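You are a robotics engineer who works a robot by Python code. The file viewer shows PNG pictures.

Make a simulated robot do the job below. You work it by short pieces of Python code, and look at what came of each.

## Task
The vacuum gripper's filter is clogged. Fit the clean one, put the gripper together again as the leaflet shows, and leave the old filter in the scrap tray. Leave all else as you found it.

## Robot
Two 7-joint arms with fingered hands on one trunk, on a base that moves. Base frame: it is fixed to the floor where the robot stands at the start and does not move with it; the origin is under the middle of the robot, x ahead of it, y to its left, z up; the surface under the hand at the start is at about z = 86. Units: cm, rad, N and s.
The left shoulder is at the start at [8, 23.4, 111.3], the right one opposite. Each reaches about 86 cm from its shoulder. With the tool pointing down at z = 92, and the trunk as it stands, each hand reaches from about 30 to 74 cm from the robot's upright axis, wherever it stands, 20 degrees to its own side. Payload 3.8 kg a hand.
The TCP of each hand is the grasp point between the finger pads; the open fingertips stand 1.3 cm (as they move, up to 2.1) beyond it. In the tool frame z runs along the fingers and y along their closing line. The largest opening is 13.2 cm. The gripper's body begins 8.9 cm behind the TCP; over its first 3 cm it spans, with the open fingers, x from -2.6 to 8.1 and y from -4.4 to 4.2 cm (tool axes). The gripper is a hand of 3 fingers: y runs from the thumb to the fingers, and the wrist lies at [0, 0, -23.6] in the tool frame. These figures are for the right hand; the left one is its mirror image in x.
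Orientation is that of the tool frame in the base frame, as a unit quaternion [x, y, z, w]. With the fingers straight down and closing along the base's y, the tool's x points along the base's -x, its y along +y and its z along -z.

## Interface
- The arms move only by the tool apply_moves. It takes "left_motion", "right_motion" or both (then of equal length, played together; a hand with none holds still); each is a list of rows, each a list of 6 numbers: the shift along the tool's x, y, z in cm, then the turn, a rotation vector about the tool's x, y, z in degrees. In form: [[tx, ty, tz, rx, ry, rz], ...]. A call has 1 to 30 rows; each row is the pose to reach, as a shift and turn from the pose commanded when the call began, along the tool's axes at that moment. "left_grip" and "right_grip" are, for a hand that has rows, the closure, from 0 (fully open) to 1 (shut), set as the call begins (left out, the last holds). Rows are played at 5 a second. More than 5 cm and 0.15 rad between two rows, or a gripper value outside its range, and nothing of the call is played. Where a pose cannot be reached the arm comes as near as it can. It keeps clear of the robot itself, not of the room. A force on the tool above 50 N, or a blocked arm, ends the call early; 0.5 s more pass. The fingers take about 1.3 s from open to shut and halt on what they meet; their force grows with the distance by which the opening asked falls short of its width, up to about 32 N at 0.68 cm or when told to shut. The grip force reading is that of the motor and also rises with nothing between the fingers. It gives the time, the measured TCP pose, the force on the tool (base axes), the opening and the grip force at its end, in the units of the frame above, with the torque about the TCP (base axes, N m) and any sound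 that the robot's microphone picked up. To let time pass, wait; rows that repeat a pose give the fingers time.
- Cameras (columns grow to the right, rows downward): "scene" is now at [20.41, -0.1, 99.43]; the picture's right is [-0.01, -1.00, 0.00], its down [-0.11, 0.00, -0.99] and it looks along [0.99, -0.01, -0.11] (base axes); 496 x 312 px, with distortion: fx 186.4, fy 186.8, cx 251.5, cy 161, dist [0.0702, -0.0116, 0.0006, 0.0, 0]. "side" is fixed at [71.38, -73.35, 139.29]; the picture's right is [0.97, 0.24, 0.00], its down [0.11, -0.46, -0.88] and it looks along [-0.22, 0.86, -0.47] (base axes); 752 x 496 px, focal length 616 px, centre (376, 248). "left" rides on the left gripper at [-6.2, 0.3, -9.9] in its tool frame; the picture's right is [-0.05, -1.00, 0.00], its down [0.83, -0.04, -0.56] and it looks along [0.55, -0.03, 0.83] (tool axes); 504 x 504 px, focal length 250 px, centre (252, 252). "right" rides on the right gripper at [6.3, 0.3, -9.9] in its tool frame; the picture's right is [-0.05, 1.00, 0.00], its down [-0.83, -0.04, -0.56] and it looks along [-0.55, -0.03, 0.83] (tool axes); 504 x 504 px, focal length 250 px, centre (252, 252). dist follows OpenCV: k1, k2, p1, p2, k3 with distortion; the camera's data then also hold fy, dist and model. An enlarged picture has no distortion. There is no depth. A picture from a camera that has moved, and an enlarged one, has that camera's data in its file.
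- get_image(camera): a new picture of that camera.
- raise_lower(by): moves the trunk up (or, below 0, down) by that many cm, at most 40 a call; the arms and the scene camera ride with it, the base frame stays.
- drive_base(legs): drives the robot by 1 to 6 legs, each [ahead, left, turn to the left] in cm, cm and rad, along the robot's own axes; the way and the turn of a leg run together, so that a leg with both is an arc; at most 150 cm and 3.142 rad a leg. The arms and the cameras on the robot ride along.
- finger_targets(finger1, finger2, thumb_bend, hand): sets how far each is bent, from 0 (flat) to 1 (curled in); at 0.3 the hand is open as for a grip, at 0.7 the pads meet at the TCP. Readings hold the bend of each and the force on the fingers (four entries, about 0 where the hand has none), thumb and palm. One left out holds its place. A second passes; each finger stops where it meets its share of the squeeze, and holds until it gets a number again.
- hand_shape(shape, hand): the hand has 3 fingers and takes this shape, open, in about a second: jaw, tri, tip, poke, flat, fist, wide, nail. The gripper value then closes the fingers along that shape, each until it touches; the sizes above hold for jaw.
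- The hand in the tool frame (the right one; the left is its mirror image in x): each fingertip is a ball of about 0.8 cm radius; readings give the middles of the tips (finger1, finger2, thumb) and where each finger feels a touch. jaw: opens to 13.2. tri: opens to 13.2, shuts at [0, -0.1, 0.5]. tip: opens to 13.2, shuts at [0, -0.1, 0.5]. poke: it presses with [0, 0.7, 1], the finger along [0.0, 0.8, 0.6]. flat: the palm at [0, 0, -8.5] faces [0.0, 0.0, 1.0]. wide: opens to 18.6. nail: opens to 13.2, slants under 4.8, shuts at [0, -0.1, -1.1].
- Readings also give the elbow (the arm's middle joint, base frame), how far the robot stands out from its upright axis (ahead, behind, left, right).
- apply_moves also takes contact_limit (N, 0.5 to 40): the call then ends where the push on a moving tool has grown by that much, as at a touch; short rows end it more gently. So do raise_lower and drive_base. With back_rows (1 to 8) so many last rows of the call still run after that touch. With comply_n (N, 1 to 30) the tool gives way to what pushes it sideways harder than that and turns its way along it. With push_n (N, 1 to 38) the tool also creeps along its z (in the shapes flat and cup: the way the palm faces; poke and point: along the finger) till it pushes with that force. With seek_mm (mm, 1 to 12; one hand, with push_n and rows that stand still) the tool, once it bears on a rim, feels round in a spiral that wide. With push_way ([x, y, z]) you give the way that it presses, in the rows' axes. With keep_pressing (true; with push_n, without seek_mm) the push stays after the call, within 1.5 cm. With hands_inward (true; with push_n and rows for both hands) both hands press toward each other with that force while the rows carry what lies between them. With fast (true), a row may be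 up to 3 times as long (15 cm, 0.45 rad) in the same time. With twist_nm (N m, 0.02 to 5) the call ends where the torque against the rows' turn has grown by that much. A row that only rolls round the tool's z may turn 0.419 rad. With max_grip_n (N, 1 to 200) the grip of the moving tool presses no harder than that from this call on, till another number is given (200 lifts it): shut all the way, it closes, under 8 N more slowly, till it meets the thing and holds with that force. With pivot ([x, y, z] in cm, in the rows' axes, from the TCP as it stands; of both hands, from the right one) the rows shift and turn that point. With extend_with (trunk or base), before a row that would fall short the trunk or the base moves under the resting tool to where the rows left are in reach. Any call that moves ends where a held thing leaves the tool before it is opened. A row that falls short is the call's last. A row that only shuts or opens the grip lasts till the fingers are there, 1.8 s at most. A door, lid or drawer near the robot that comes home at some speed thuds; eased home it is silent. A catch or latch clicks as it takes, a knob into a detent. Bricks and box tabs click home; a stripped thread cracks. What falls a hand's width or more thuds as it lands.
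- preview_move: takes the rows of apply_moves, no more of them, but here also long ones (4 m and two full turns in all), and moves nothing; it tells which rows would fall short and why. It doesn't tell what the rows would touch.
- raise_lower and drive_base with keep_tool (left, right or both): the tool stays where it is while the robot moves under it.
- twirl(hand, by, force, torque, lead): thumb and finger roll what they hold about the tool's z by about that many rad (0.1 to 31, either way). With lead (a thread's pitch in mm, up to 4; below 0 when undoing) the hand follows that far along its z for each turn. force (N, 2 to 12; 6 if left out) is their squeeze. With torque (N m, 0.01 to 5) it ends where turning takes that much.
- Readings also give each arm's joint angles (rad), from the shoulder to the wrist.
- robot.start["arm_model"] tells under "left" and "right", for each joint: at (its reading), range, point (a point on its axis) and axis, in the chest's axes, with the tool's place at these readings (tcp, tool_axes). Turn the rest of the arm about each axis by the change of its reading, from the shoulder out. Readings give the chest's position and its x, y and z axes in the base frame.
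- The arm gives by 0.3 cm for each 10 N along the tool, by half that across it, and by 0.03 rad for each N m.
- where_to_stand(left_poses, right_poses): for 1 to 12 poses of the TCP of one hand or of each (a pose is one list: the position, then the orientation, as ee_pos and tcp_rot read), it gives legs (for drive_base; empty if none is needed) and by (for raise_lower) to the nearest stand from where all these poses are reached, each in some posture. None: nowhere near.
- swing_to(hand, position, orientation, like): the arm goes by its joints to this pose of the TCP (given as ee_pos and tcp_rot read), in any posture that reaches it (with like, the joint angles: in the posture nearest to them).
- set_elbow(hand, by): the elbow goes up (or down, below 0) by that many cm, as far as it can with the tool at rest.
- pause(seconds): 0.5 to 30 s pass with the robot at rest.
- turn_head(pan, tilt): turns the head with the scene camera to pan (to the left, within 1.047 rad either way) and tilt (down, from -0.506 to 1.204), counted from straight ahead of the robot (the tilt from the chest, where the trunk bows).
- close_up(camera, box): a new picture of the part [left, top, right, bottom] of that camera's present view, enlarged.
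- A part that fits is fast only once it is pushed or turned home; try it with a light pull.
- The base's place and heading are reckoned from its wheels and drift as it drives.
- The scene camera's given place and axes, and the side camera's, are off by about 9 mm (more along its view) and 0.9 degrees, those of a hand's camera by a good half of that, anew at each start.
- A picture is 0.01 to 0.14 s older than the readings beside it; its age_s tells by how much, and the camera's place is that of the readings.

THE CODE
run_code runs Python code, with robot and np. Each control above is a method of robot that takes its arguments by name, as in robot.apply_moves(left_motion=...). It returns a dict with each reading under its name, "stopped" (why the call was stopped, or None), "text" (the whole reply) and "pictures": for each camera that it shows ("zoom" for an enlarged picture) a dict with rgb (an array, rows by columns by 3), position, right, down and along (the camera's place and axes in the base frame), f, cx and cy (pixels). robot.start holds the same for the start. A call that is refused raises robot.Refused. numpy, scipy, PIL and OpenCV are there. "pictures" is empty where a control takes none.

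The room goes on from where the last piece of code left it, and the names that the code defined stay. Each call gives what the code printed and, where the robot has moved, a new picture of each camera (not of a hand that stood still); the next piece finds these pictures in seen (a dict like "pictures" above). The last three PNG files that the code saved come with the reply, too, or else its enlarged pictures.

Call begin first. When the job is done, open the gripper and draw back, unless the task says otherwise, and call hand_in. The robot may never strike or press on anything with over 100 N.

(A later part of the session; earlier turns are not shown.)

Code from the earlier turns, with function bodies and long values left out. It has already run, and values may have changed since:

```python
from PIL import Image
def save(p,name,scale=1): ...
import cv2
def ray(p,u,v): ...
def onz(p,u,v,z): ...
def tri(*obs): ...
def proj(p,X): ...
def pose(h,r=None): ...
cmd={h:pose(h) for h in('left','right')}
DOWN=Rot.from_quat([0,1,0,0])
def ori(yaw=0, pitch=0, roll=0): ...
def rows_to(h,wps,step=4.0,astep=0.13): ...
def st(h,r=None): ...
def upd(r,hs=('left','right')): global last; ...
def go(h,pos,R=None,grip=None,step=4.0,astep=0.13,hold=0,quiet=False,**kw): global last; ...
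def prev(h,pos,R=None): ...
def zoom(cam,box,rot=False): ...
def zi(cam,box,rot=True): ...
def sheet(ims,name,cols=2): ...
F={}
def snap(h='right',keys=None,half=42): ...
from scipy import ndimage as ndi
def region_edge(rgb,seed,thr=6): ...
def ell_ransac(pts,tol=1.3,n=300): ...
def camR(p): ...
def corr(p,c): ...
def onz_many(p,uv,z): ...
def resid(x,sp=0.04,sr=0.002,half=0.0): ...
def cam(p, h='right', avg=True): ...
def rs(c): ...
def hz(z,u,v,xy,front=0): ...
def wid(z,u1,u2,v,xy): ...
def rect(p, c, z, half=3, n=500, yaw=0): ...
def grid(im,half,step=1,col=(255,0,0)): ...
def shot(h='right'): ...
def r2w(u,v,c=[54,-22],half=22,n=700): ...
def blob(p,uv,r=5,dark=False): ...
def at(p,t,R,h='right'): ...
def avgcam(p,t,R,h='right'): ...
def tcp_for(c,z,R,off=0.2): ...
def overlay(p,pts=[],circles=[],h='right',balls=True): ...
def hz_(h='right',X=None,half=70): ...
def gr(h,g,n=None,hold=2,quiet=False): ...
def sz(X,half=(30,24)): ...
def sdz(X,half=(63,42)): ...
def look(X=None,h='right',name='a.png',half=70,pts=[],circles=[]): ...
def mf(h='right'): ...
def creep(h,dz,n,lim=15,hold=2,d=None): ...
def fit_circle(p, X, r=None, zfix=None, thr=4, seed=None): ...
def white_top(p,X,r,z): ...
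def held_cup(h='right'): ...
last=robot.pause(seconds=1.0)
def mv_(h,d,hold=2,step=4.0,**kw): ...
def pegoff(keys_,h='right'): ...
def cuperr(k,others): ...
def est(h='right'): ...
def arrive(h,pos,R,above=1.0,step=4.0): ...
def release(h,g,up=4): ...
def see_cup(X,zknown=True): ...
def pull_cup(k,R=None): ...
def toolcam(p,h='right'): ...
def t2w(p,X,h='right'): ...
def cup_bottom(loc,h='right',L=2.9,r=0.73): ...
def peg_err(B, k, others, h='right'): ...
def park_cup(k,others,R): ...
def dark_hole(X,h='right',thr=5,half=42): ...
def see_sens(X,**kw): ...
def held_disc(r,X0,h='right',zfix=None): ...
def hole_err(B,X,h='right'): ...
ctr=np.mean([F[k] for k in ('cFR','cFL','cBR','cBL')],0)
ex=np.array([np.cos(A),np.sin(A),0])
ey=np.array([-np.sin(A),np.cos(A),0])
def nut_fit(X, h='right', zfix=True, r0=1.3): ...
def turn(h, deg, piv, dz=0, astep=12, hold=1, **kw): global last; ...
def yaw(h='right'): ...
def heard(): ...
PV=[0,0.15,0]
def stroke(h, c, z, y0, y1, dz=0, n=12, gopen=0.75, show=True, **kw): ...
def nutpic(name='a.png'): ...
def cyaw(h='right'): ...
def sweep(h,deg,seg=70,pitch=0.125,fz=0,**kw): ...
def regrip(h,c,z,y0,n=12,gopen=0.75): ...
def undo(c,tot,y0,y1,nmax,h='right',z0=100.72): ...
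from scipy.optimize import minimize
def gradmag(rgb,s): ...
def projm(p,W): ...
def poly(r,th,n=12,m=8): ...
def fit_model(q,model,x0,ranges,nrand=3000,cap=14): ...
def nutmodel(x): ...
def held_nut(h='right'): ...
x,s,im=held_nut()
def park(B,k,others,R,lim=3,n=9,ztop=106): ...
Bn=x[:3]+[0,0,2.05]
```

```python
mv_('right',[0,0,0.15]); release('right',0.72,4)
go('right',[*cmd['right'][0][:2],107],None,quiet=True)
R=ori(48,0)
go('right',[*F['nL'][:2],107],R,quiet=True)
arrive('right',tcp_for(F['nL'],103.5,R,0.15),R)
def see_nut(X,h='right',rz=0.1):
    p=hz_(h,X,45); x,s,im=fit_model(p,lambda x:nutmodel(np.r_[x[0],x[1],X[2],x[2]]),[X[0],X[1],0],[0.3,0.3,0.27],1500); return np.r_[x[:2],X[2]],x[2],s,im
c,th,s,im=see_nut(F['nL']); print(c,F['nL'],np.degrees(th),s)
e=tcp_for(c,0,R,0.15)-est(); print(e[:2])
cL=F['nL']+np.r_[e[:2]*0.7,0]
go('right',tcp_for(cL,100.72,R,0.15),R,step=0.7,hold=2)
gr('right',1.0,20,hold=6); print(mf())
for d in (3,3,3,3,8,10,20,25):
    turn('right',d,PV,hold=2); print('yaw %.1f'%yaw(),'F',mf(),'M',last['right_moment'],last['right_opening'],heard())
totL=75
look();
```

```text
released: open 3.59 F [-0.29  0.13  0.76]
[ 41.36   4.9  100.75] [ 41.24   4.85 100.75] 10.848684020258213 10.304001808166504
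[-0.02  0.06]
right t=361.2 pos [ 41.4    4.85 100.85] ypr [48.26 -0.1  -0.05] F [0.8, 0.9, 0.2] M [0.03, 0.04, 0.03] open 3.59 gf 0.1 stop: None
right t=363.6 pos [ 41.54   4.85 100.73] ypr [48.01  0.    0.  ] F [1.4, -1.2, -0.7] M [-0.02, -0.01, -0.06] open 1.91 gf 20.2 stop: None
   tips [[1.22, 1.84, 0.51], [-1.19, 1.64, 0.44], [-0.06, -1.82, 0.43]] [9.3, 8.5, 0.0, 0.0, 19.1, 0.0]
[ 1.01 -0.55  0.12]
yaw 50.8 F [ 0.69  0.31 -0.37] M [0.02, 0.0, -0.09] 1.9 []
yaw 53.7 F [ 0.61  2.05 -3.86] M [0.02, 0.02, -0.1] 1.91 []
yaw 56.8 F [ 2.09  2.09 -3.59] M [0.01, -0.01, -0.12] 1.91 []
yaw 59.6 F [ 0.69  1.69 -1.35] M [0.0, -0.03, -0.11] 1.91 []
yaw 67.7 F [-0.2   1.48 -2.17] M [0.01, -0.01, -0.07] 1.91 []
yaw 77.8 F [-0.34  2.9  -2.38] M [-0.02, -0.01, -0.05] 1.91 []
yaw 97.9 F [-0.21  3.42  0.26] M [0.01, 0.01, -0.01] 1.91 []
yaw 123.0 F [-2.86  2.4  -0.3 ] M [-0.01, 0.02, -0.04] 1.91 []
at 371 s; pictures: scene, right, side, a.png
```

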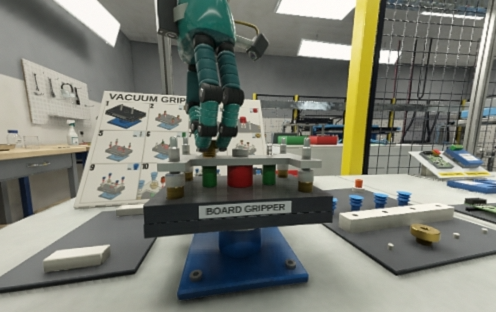

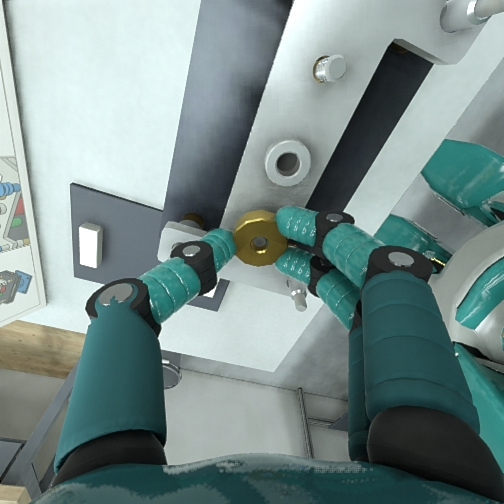

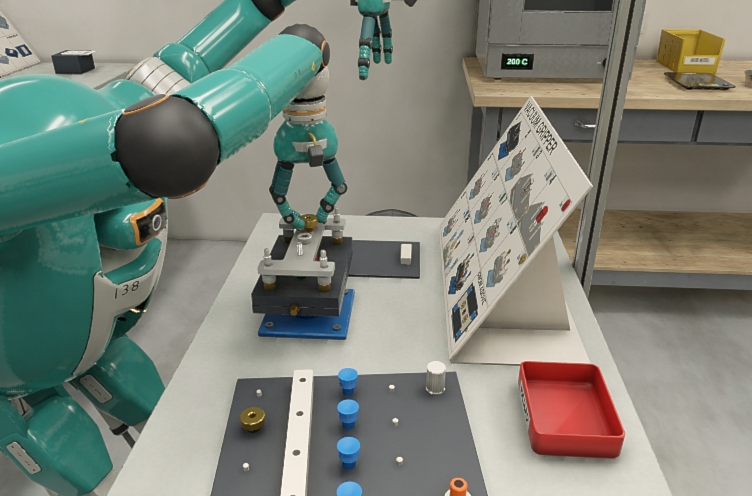

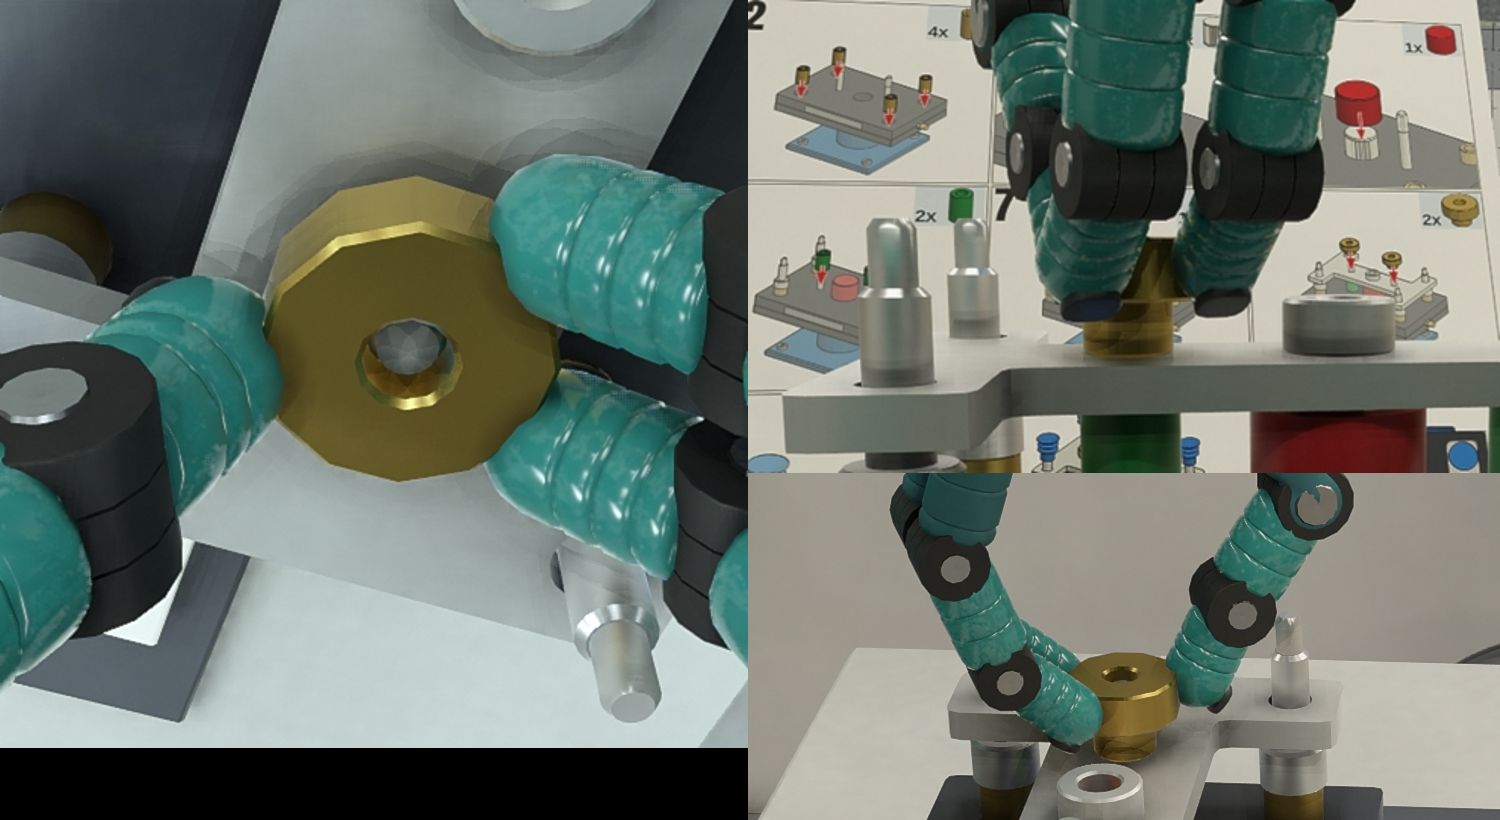

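```python
cL=cL+[-0.02,0.04,0]
for i in range(8):
    stroke('right',cL,100.72+0.125*totL/360,42,125,dz=0.03); totL+=83
totL,free=undo(cL,totL,-50,150,4,z0=100.66)
print(totL/360,free)
nutpic();
```

```text
z 100.78/100.78 op 2.07 2.04 F0 [-0.38  0.62  0.07] F [-5.04  0.27 -0.13] M [-0.02, 0.04, -0.05]  
z 100.80/100.98 op 2.0 2.1 F0 [ 0.4  -0.3   0.08] F [-2.58  2.23  0.63] M [0.01, 0.01, 0.01]  
z 100.83/100.91 op 2.04 1.91 F0 [-0.24  0.02  0.25] F [-2.99  0.46  0.07] M [-0.01, 0.05, 0.0]  
z 100.86/101.03 op 1.97 1.92 F0 [-0.26  0.17  0.17] F [-3.03  1.16  1.53] M [0.01, 0.05, 0.0]  
z 100.89/101.09 op 2.17 2.17 F0 [-0.02  0.13  0.06] F [-2.15 -0.54  1.88] M [-0.01, 0.03, -0.06]  
z 100.92/100.95 op 1.94 1.82 F0 [0.26 0.13 0.01] F [-3.23  1.23 -0.14] M [-0.01, 0.08, -0.04]  
z 100.95/101.03 op 1.94 1.9 F0 [-0.07  0.34  0.18] F [-3.39  2.94  0.83] M [0.02, 0.06, -0.05]  
z 100.98/101.14 op 1.84 1.85 F0 [ 0.33 -0.17  0.16] F [-3.73  3.26  0.21] M [0.03, 0.05, -0.06]  
turns 2.61 z 101.16 op 1.79 F0 [-0.39 -0.46 -0.08] Fmax 4.7 F [-1.53 -2.73  1.31] Mz -0.04 pull -2.1 
turns 3.16 z 101.25 op 2.15 F0 [ 0.28 -0.09  0.17] Fmax 4.9 F [-1.49 -4.66  0.99] Mz -0.03 pull -1.4 
turns 3.72 z 101.22 op 2.1 F0 [-0.33  0.07  0.2 ] Fmax 3.3 F [-1.22 -2.4   0.07] Mz -0.03 pull -4.3 
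turns 4.28 z 101.31 op 2.0 F0 [-0.38  0.02  0.23] Fmax 6.8 F [-0.96 -2.62 -0.11] Mz 0.0 pull -0.2 
   pull more -1.7
4.275 False
at 484 s; pictures: scene, right, side, a.png
```

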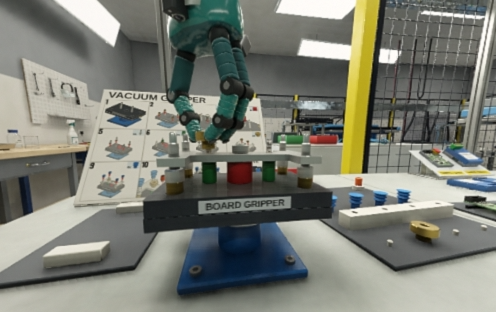

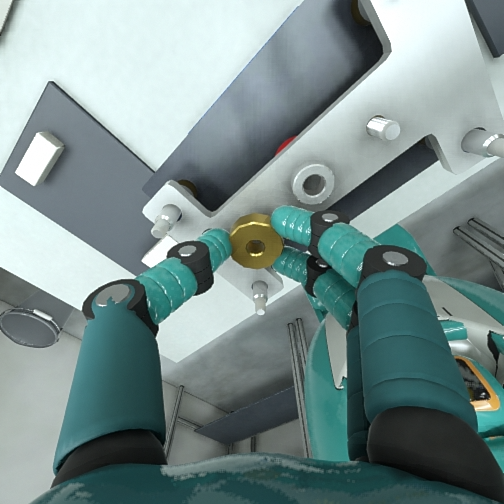

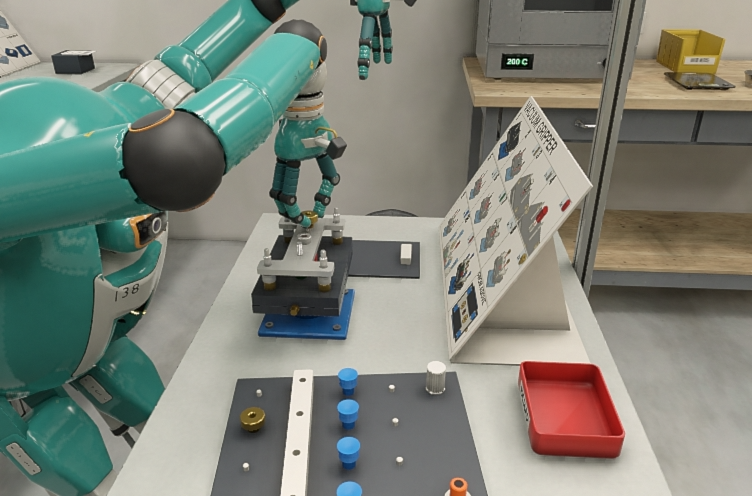

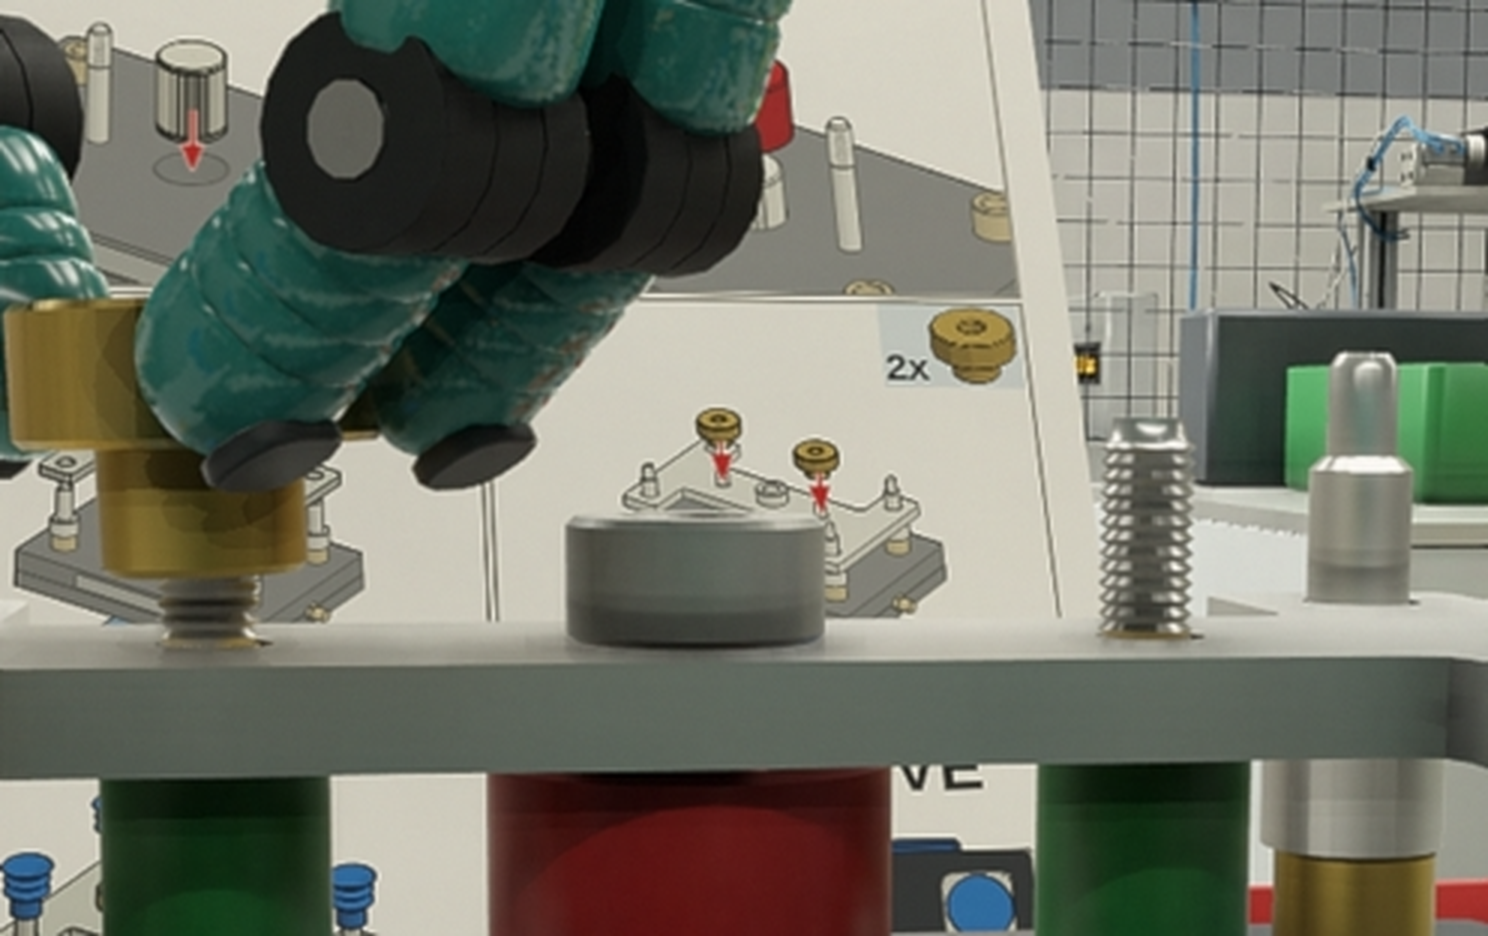

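```python
mv_('right',[-0.02,-0.06,0],hold=2)
ok=creep('right',0.2,8,lim=5)
assert ok
mv_('right',[0,0,3],step=1,hold=0)
turn('right',-134,PV,astep=20)
x,s,im=held_nut();print(x,s);im.save('b.png')
assert s>8
e=park(x[:3]+[0,0,2.05],'a3',['a0','a2'],ori(16,0))
look();
```

```text
z cmd 101.39 [ 41.33   4.97 101.53] F [-0.2  -1.79 -0.92] op 1.83 gf 11.6  
  z cmd 101.59 [ 41.12   5.02 101.68] F [ 0.24 -1.06 -0.67] op 1.84 gf 12.3  
  z cmd 101.79 [ 41.21   4.95 101.8 ] F [ 0.07 -0.89 -1.  ] op 1.89 gf 11.8  
  z cmd 101.99 [ 41.22   4.98 102.04] F [-0.11 -0.81 -0.94] op 1.89 gf 12.5  
  z cmd 102.19 [ 41.23   4.99 102.25] F [-0.12 -0.31 -0.66] op 1.89 gf 12.2  
  z cmd 102.39 [ 41.26   5.07 102.45] F [-0.17 -0.61 -0.35] op 1.89 gf 12.2  
  z cmd 102.59 [ 41.25   5.08 102.71] F [-0.25 -0.34 -0.4 ] op 1.92 gf 12.3  
  z cmd 102.79 [ 41.21   5.13 103.05] F [ 0.19 -0.24 -0.8 ] op 1.92 gf 11.9  
[-0.02  0.09 -0.12  0.02] 13.14606761932373
  err [-0.11 -0.1   1.36] 1 spread [0. 0.]
  err [-0.01  0.02  0.91] 1 spread [0. 0.]
  err [-0.03  0.    0.61] 1 spread [0. 0.]
  z cmd 88.94 [ 47.58 -35.68  89.14] F [-0.38  0.01 -0.63] op 1.92 gf 12.3  
  z cmd 88.79 [ 47.57 -35.77  88.97] F [-1.86 -0.21  0.48] op 1.92 gf 12.3  
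  z cmd 88.64 [ 47.49 -35.79  88.81] F [-1.79  0.04 -0.35] op 1.92 gf 11.4  
  z cmd 88.49 [ 47.57 -35.77  88.69] F [-1.91 -0.56  3.15] op 1.93 gf 11.6  
numpy/_core/fromnumeric.py:3860: RuntimeWarning: Mean of empty slice.
  return _methods._mean(a, axis=axis, dtype=dtype,
numpy/_core/_methods.py:144: RuntimeWarning: invalid value encountered in scalar divide
  ret = ret.dtype.type(ret / rcount)
numpy/_core/_methods.py:222: RuntimeWarning: Degrees of freedom <= 0 for slice
  ret = _var(a, axis=axis, dtype=dtype, out=out, ddof=ddof,
numpy/_core/_methods.py:180: RuntimeWarning: invalid value encountered in divide
  arrmean = um.true_divide(arrmean, div, out=arrmean,
numpy/_core/_methods.py:214: RuntimeWarning: invalid value encountered in scalar divide
  ret = ret.dtype.type(ret / rcount)
Traceback (most recent call last):
  File "code43", line 9, in <module>
    e=park(x[:3]+[0,0,2.05],'a3',['a0','a2'],ori(16,0))
  File "code40", line 10, in park
    return peg_err(B,k,others)
  File "code25", line 20, in peg_err
    print('  err',e,len(o),'spread',o.std(0)[:2]); return e
                                    ~~~~~~~~^^^^
IndexError: invalid index to scalar variable.
at 503 s; pictures: scene, right, side, b.png
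```

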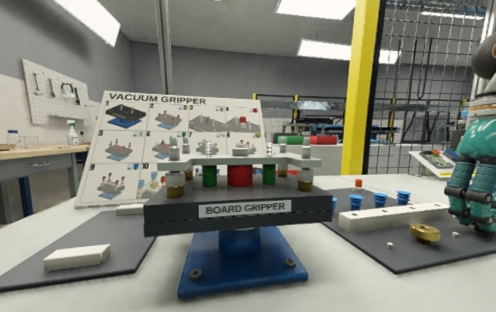

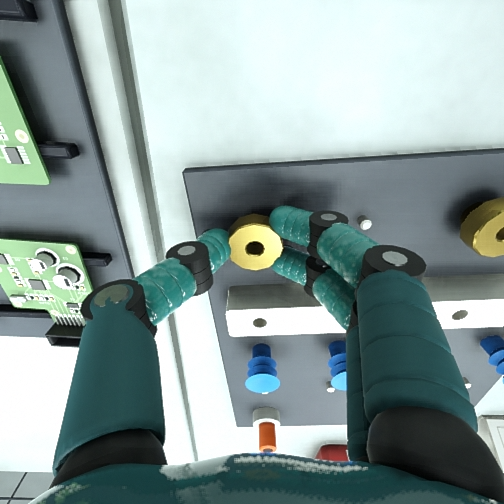

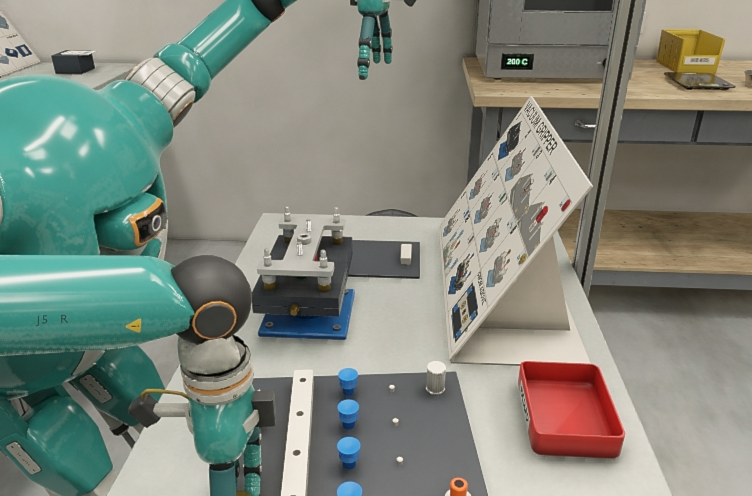

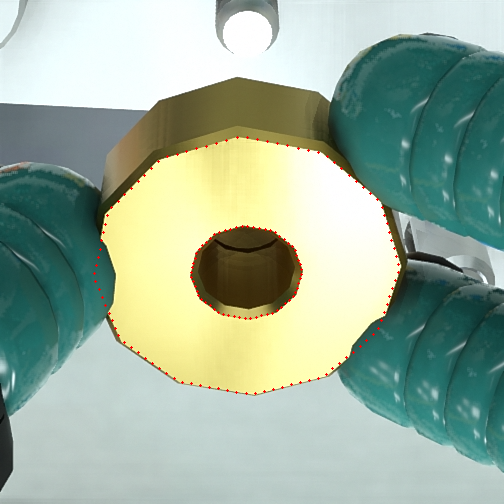

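```python
mv_('right',[-0.04,0,0.1]); release('right',0.66,4)
go('left',[34,50,116],DOWN,quiet=True)
go('right',[*cmd['right'][0][:2],108],None,quiet=True)
go('right',[44,22,108],ori(0,0),quiet=True)
go('right',[45,22,100],ori(0,0),hold=2); lv=[shot()]
go('right',[46,24,100],ori(60,0),hold=2); lv.append(shot())
sheet([Image.fromarray(grid(rect(m,[47,22],88,14,700),14,2)) for m in lv],'a.png')
sheet([Image.fromarray(m['rgb']).resize((756,756)) for m in lv],'b.png')
```

```text
released: open 4.46 F [-0.23  0.08  0.81]
right t=513.8 pos [ 44.89  21.91 100.26] ypr [-0.11  0.    0.11] F [0.3, -0.1, 0.2] M [0.01, 0.0, -0.02] open 4.47 gf 0.0 stop: None
right t=516.1 pos [ 46.18  24.03 100.06] ypr [60.16 -0.2  -0.11] F [-0.4, 0.4, -0.8] M [0.01, -0.01, 0.0] open 4.47 gf 0.0 stop: None
at 516 s; pictures: scene, right, left, side, a.png, b.png
```

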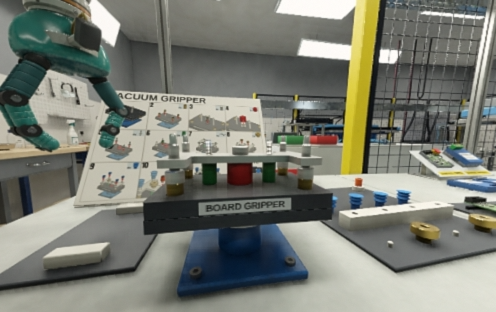

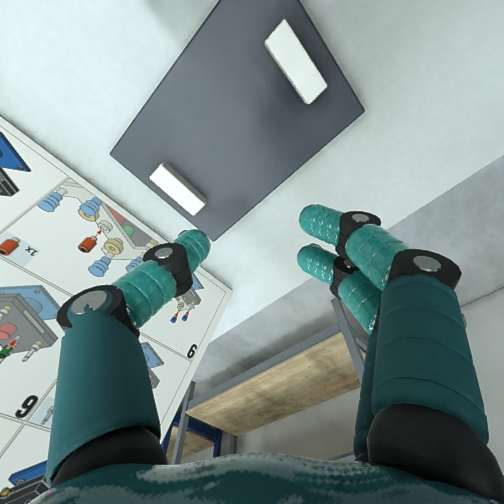

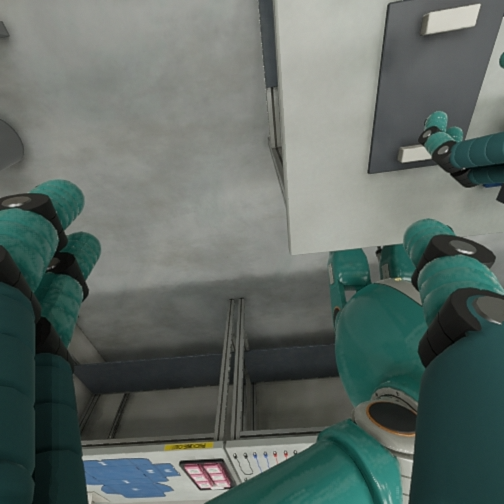

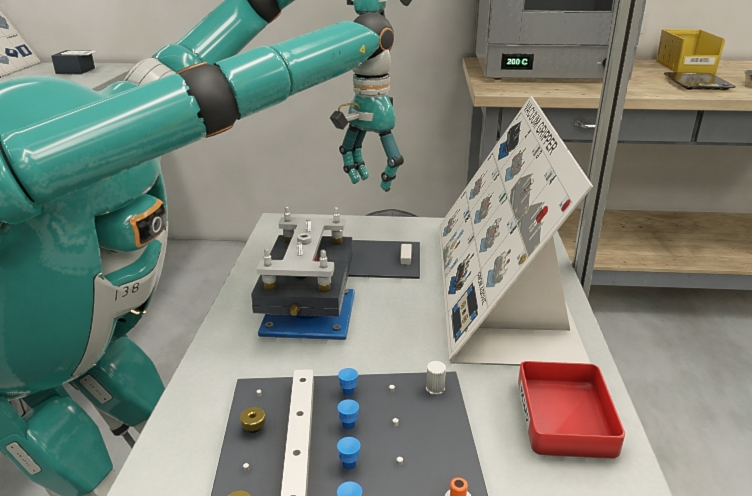

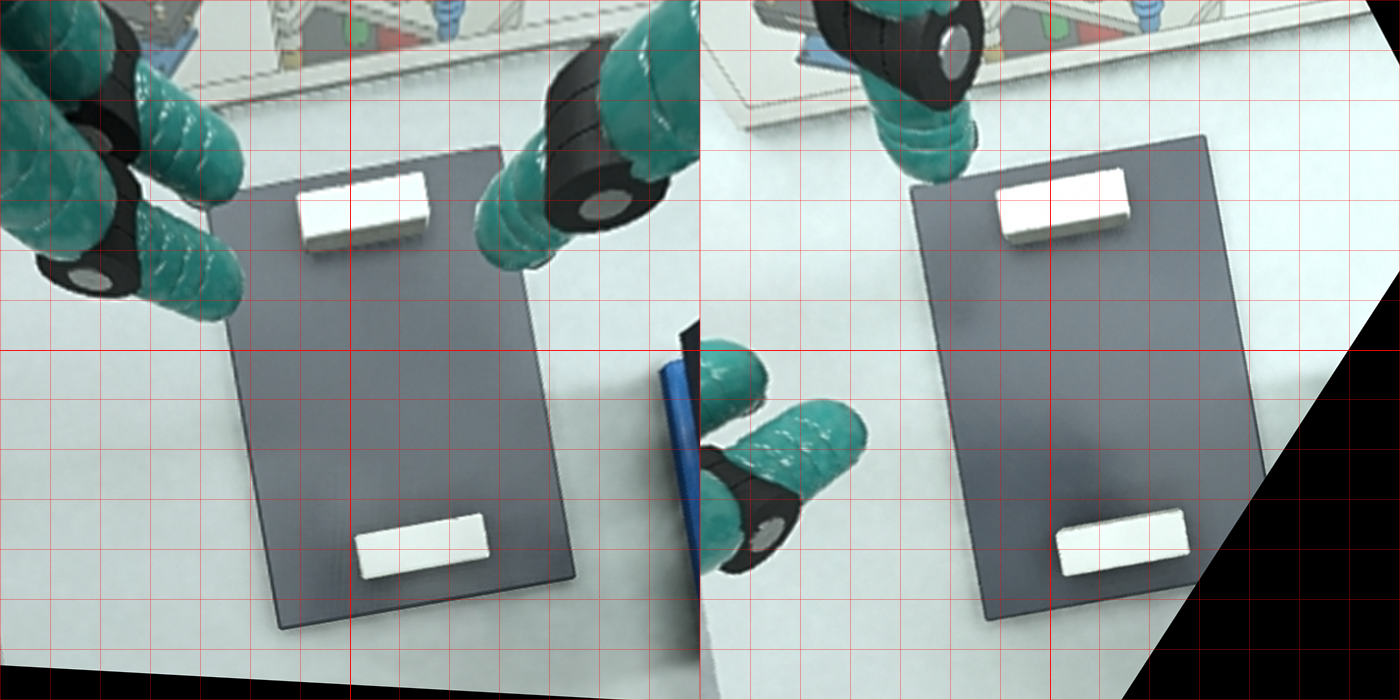

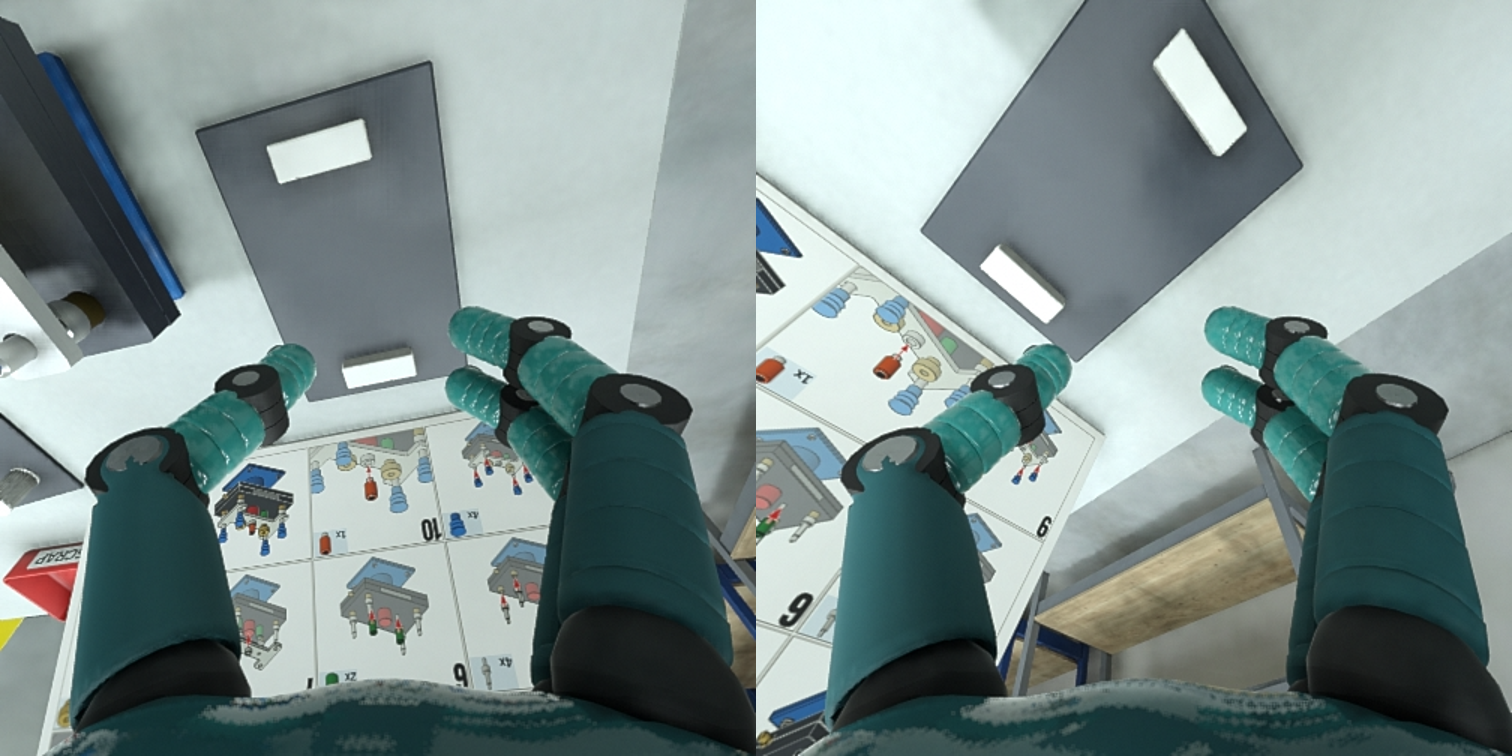

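```python
print(last['right_elbow'])
YX=ori(99.87,0); C0=np.r_[ctr[:2],98.7]
go('right',[44,20,109],None,quiet=True)
go('right',[*C0[:2],109],YX,grip=0.56,quiet=True)
arrive('right',[*C0[:2],105],YX)
pf=shot()
def W(a,b,z): return np.r_[ctr[:2],z]+a*ex+b*ey
BARB={'FR':W(-3.78,-6.96,101.0),'FL':W(-3.78,6.96,101.0),'BR':W(3.78,-6.96,101.0),'BL':W(3.78,6.96,101.0)}
STUD={'R':W(0,-3.75,100.42),'L':W(0,3.75,100.42)}
pz=hz_('right',C0,130)
Image.fromarray(grid(rect(pz,C0,98.7,9,1080,9.87),9,1)).save('a.png')
ims=[]
for k,X in list(BARB.items())+list(STUD.items()):
    ims.append(Image.fromarray(grid(rect(hz_('right',X,42),X,X[2],1,300,9.87),1,0.5)))
sheet(ims,'b.png',3)
```

```text
[29.63, -0.38, 119.08]
at 521 s; pictures: scene, right, side, a.png, b.png
```

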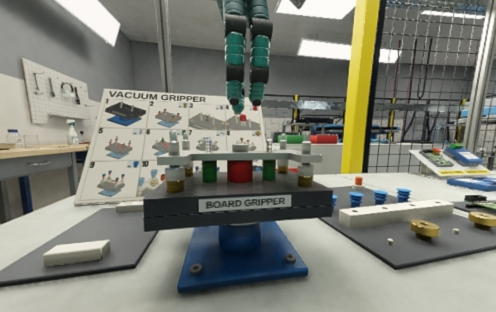

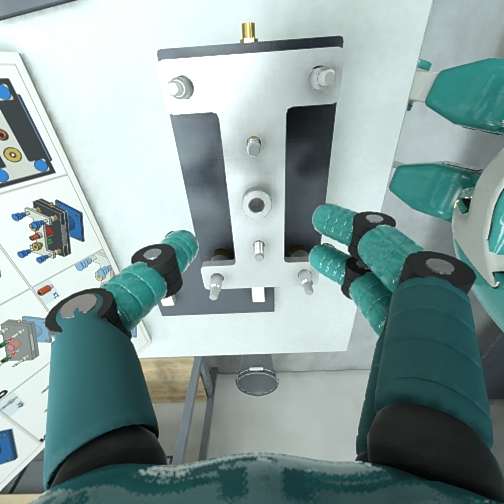

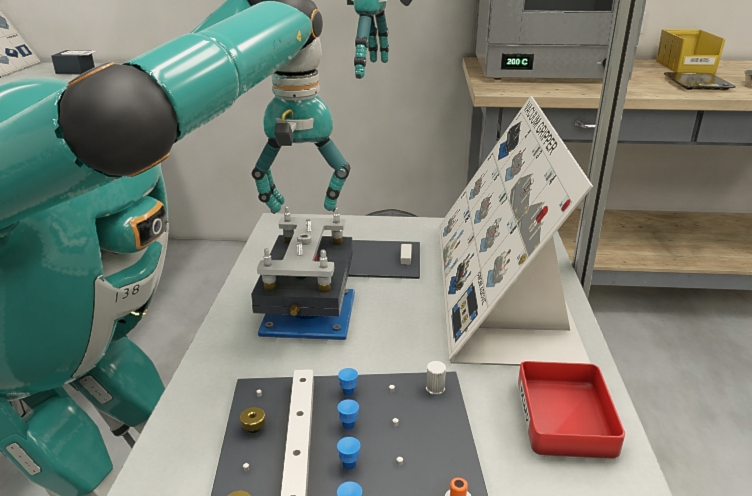

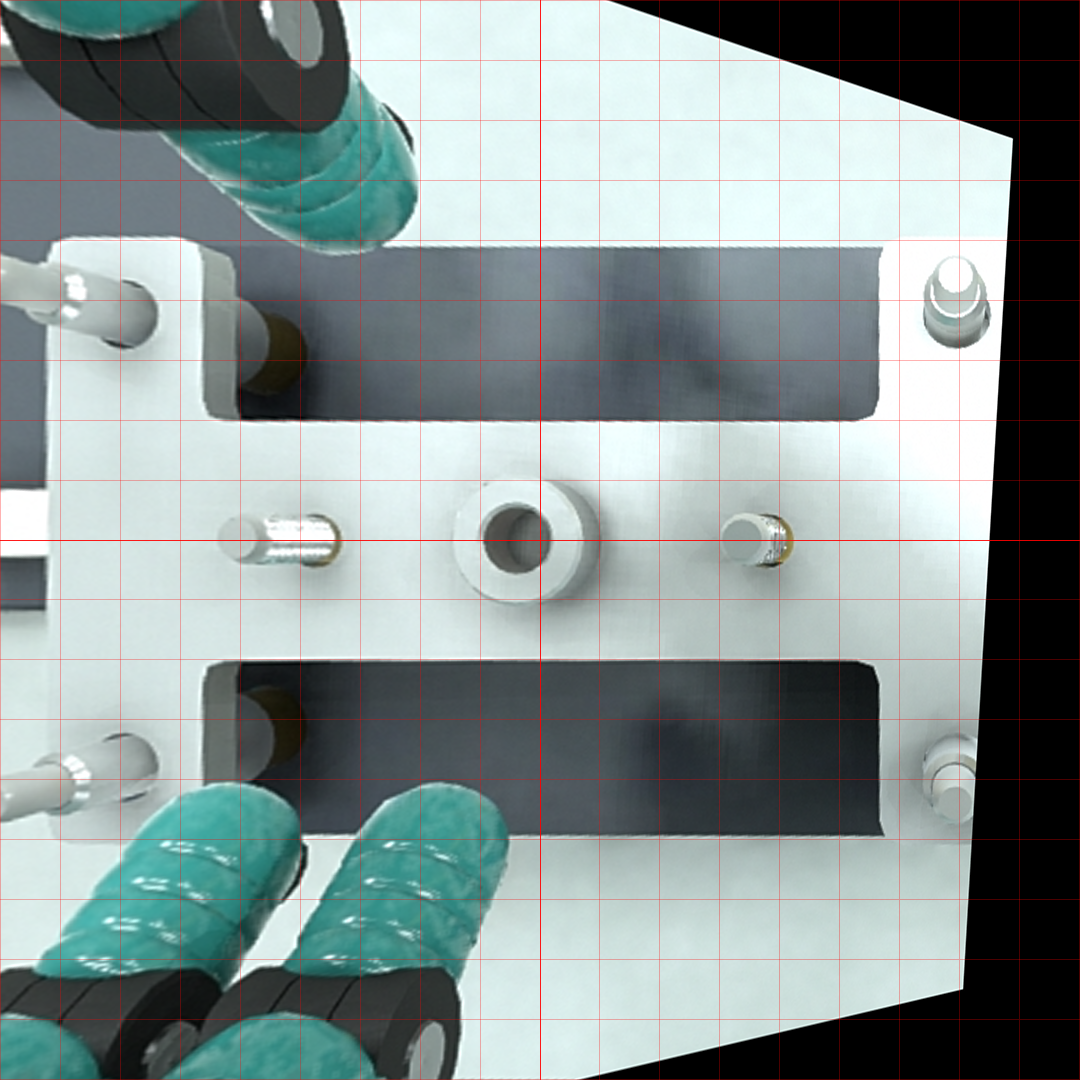

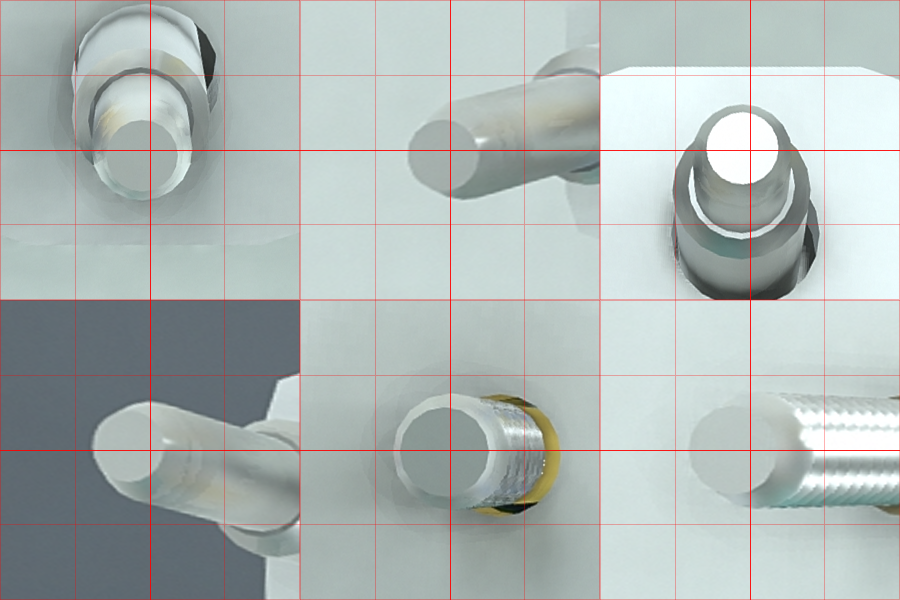

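```python
e=C0+[-0.0,0.04,0]-est(); print(e[:2])
mv_('right',[e[0]*0.7,e[1]*0.7,98.7-105],step=0.8,hold=2); st('right')
gr('right',1.0,28,hold=10); print(mf())
def ease(h,dz,n,lim=8,k=60,hold=2):
    for i in range(n):
        f=mf(h); d=np.clip(f[:2]/k,-0.08,0.08)*(np.abs(f[:2])>0.8)
        r=mv_(h,[d[0],d[1],dz],hold=hold); f=mf(h)
        print('  z cmd %.2f'%cmd[h][0][2],pose(h)[0],'F',f,'M',last[h+'_moment'],'op',r[h+'_opening'],r['stopped'] or '',heard() or '')
        if r['stopped'] or np.linalg.norm(f)>lim: return False
    return True
ease('right',0.2,4)
z=zoom('scene',[150,115,335,215]);save(z,'a.png',3)
```

```text
[-0.23  0.16]
right t=522.7 pos [41.85  1.34 98.82] ypr [99.66 -0.06 -0.25] F [0.3, 0.0, -0.2] M [-0.02, -0.02, 0.02] open 5.76 gf 0.0 stop: None
right t=526.1 pos [41.9   1.44 98.71] ypr [99.66  0.01 -0.16] F [0.1, 0.1, -0.3] M [-0.01, 0.01, 0.01] open 3.53 gf 27.9 stop: None
   tips [[1.15, 2.6, 0.53], [-1.19, 2.61, 0.53], [-0.05, -2.46, 0.46]] [13.1, 12.9, 0.1, 0.0, 26.1, 0.1]
[-0.04 -0.02  0.09]
  z cmd 98.90 [41.87  1.55 98.9 ] F [-0.02  0.06 -0.59] M [0.01, -0.02, 0.01] op 3.53  
  z cmd 99.10 [41.79  1.45 99.14] F [-0.07  1.24 -2.24] M [0.03, -0.01, -0.04] op 3.53  
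  z cmd 99.30 [41.9   1.29 99.39] F [ 0.53  0.44 -2.29] M [0.02, 0.02, -0.01] op 3.53  
  z cmd 99.50 [41.99  1.37 99.65] F [-0.39  0.09 -2.11] M [0.02, -0.01, 0.0] op 3.53
at 529 s; pictures: scene, right, side, a.png
```

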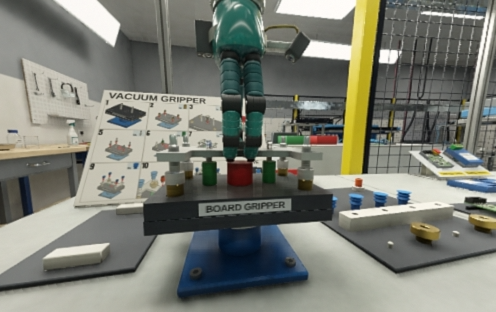

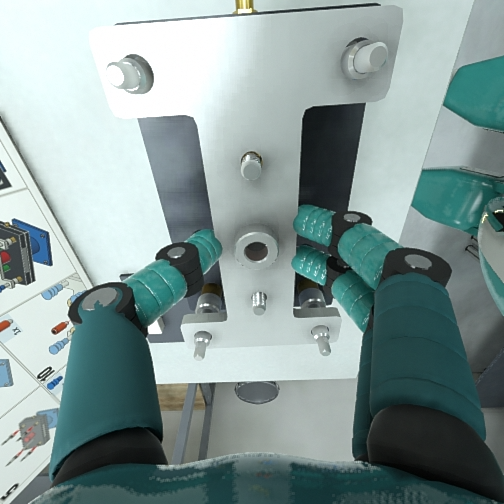

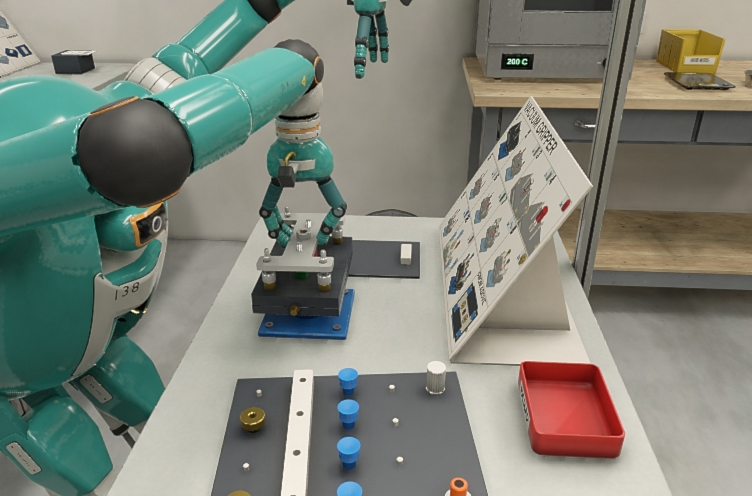

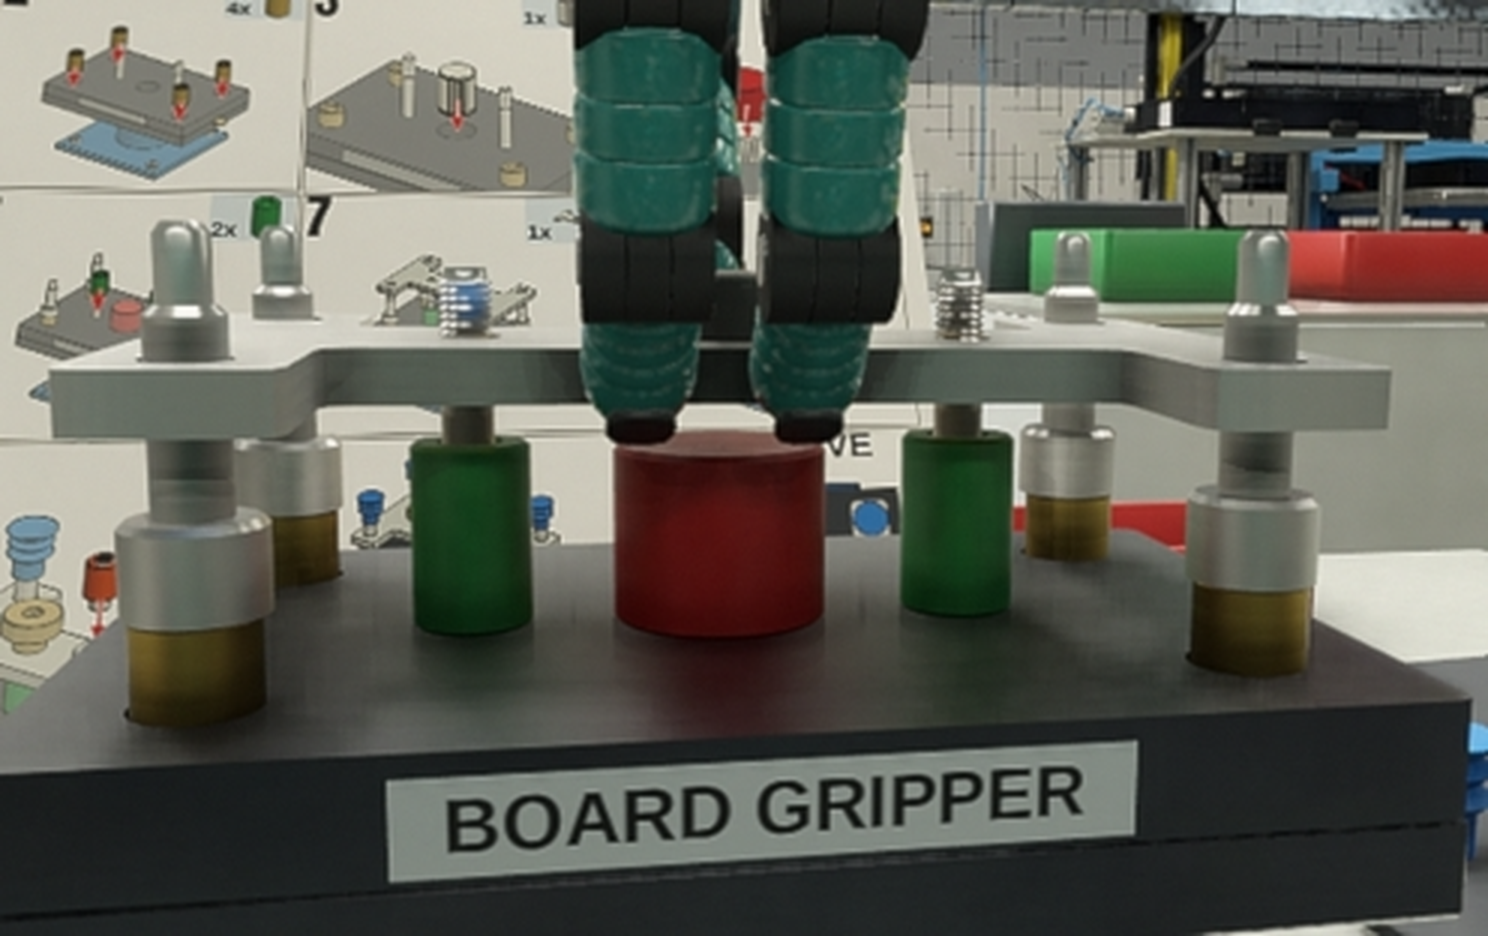

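```python
ok=ease('right',0.3,9,lim=7)
refcmd=(cmd['right'][0].copy(),cmd['right'][1])
pref=shot(); save(pref,'b.png',2)
z=zoom('scene',[150,105,335,205]);save(z,'a.png',3)
```

```text
z cmd 99.80 [41.84  1.4  99.7 ] F [ 0.18  0.33 -1.97] M [0.01, 0.03, -0.01] op 3.53  
  z cmd 100.10 [ 42.03   1.36 100.12] F [ 0.08  0.61 -2.14] M [-0.03, 0.0, -0.01] op 3.53  
  z cmd 100.40 [ 41.83   1.37 100.46] F [ 0.15  0.1  -2.47] M [0.03, -0.02, 0.02] op 3.53  
  z cmd 100.70 [ 41.85   1.38 100.76] F [-0.08 -0.06 -2.  ] M [0.0, 0.02, 0.04] op 3.53  
  z cmd 101.00 [ 41.84   1.24 101.1 ] F [-0.07  0.29 -2.28] M [0.0, -0.01, -0.03] op 3.53  
  z cmd 101.30 [ 41.83   1.31 101.34] F [-0.23 -0.27 -2.04] M [0.03, 0.01, -0.02] op 3.53  
  z cmd 101.60 [ 41.81   1.26 101.66] F [ 0.68  0.17 -2.05] M [-0.02, 0.02, 0.04] op 3.53  
  z cmd 101.90 [ 42.     1.29 101.97] F [-0.2   0.19 -1.76] M [0.01, -0.03, -0.01] op 3.53  
  z cmd 102.20 [ 41.89   1.28 102.26] F [-0.18 -0.09 -2.13] M [-0.01, 0.0, -0.02] op 3.53
at 536 s; pictures: scene, right, side, b.png, a.png
```

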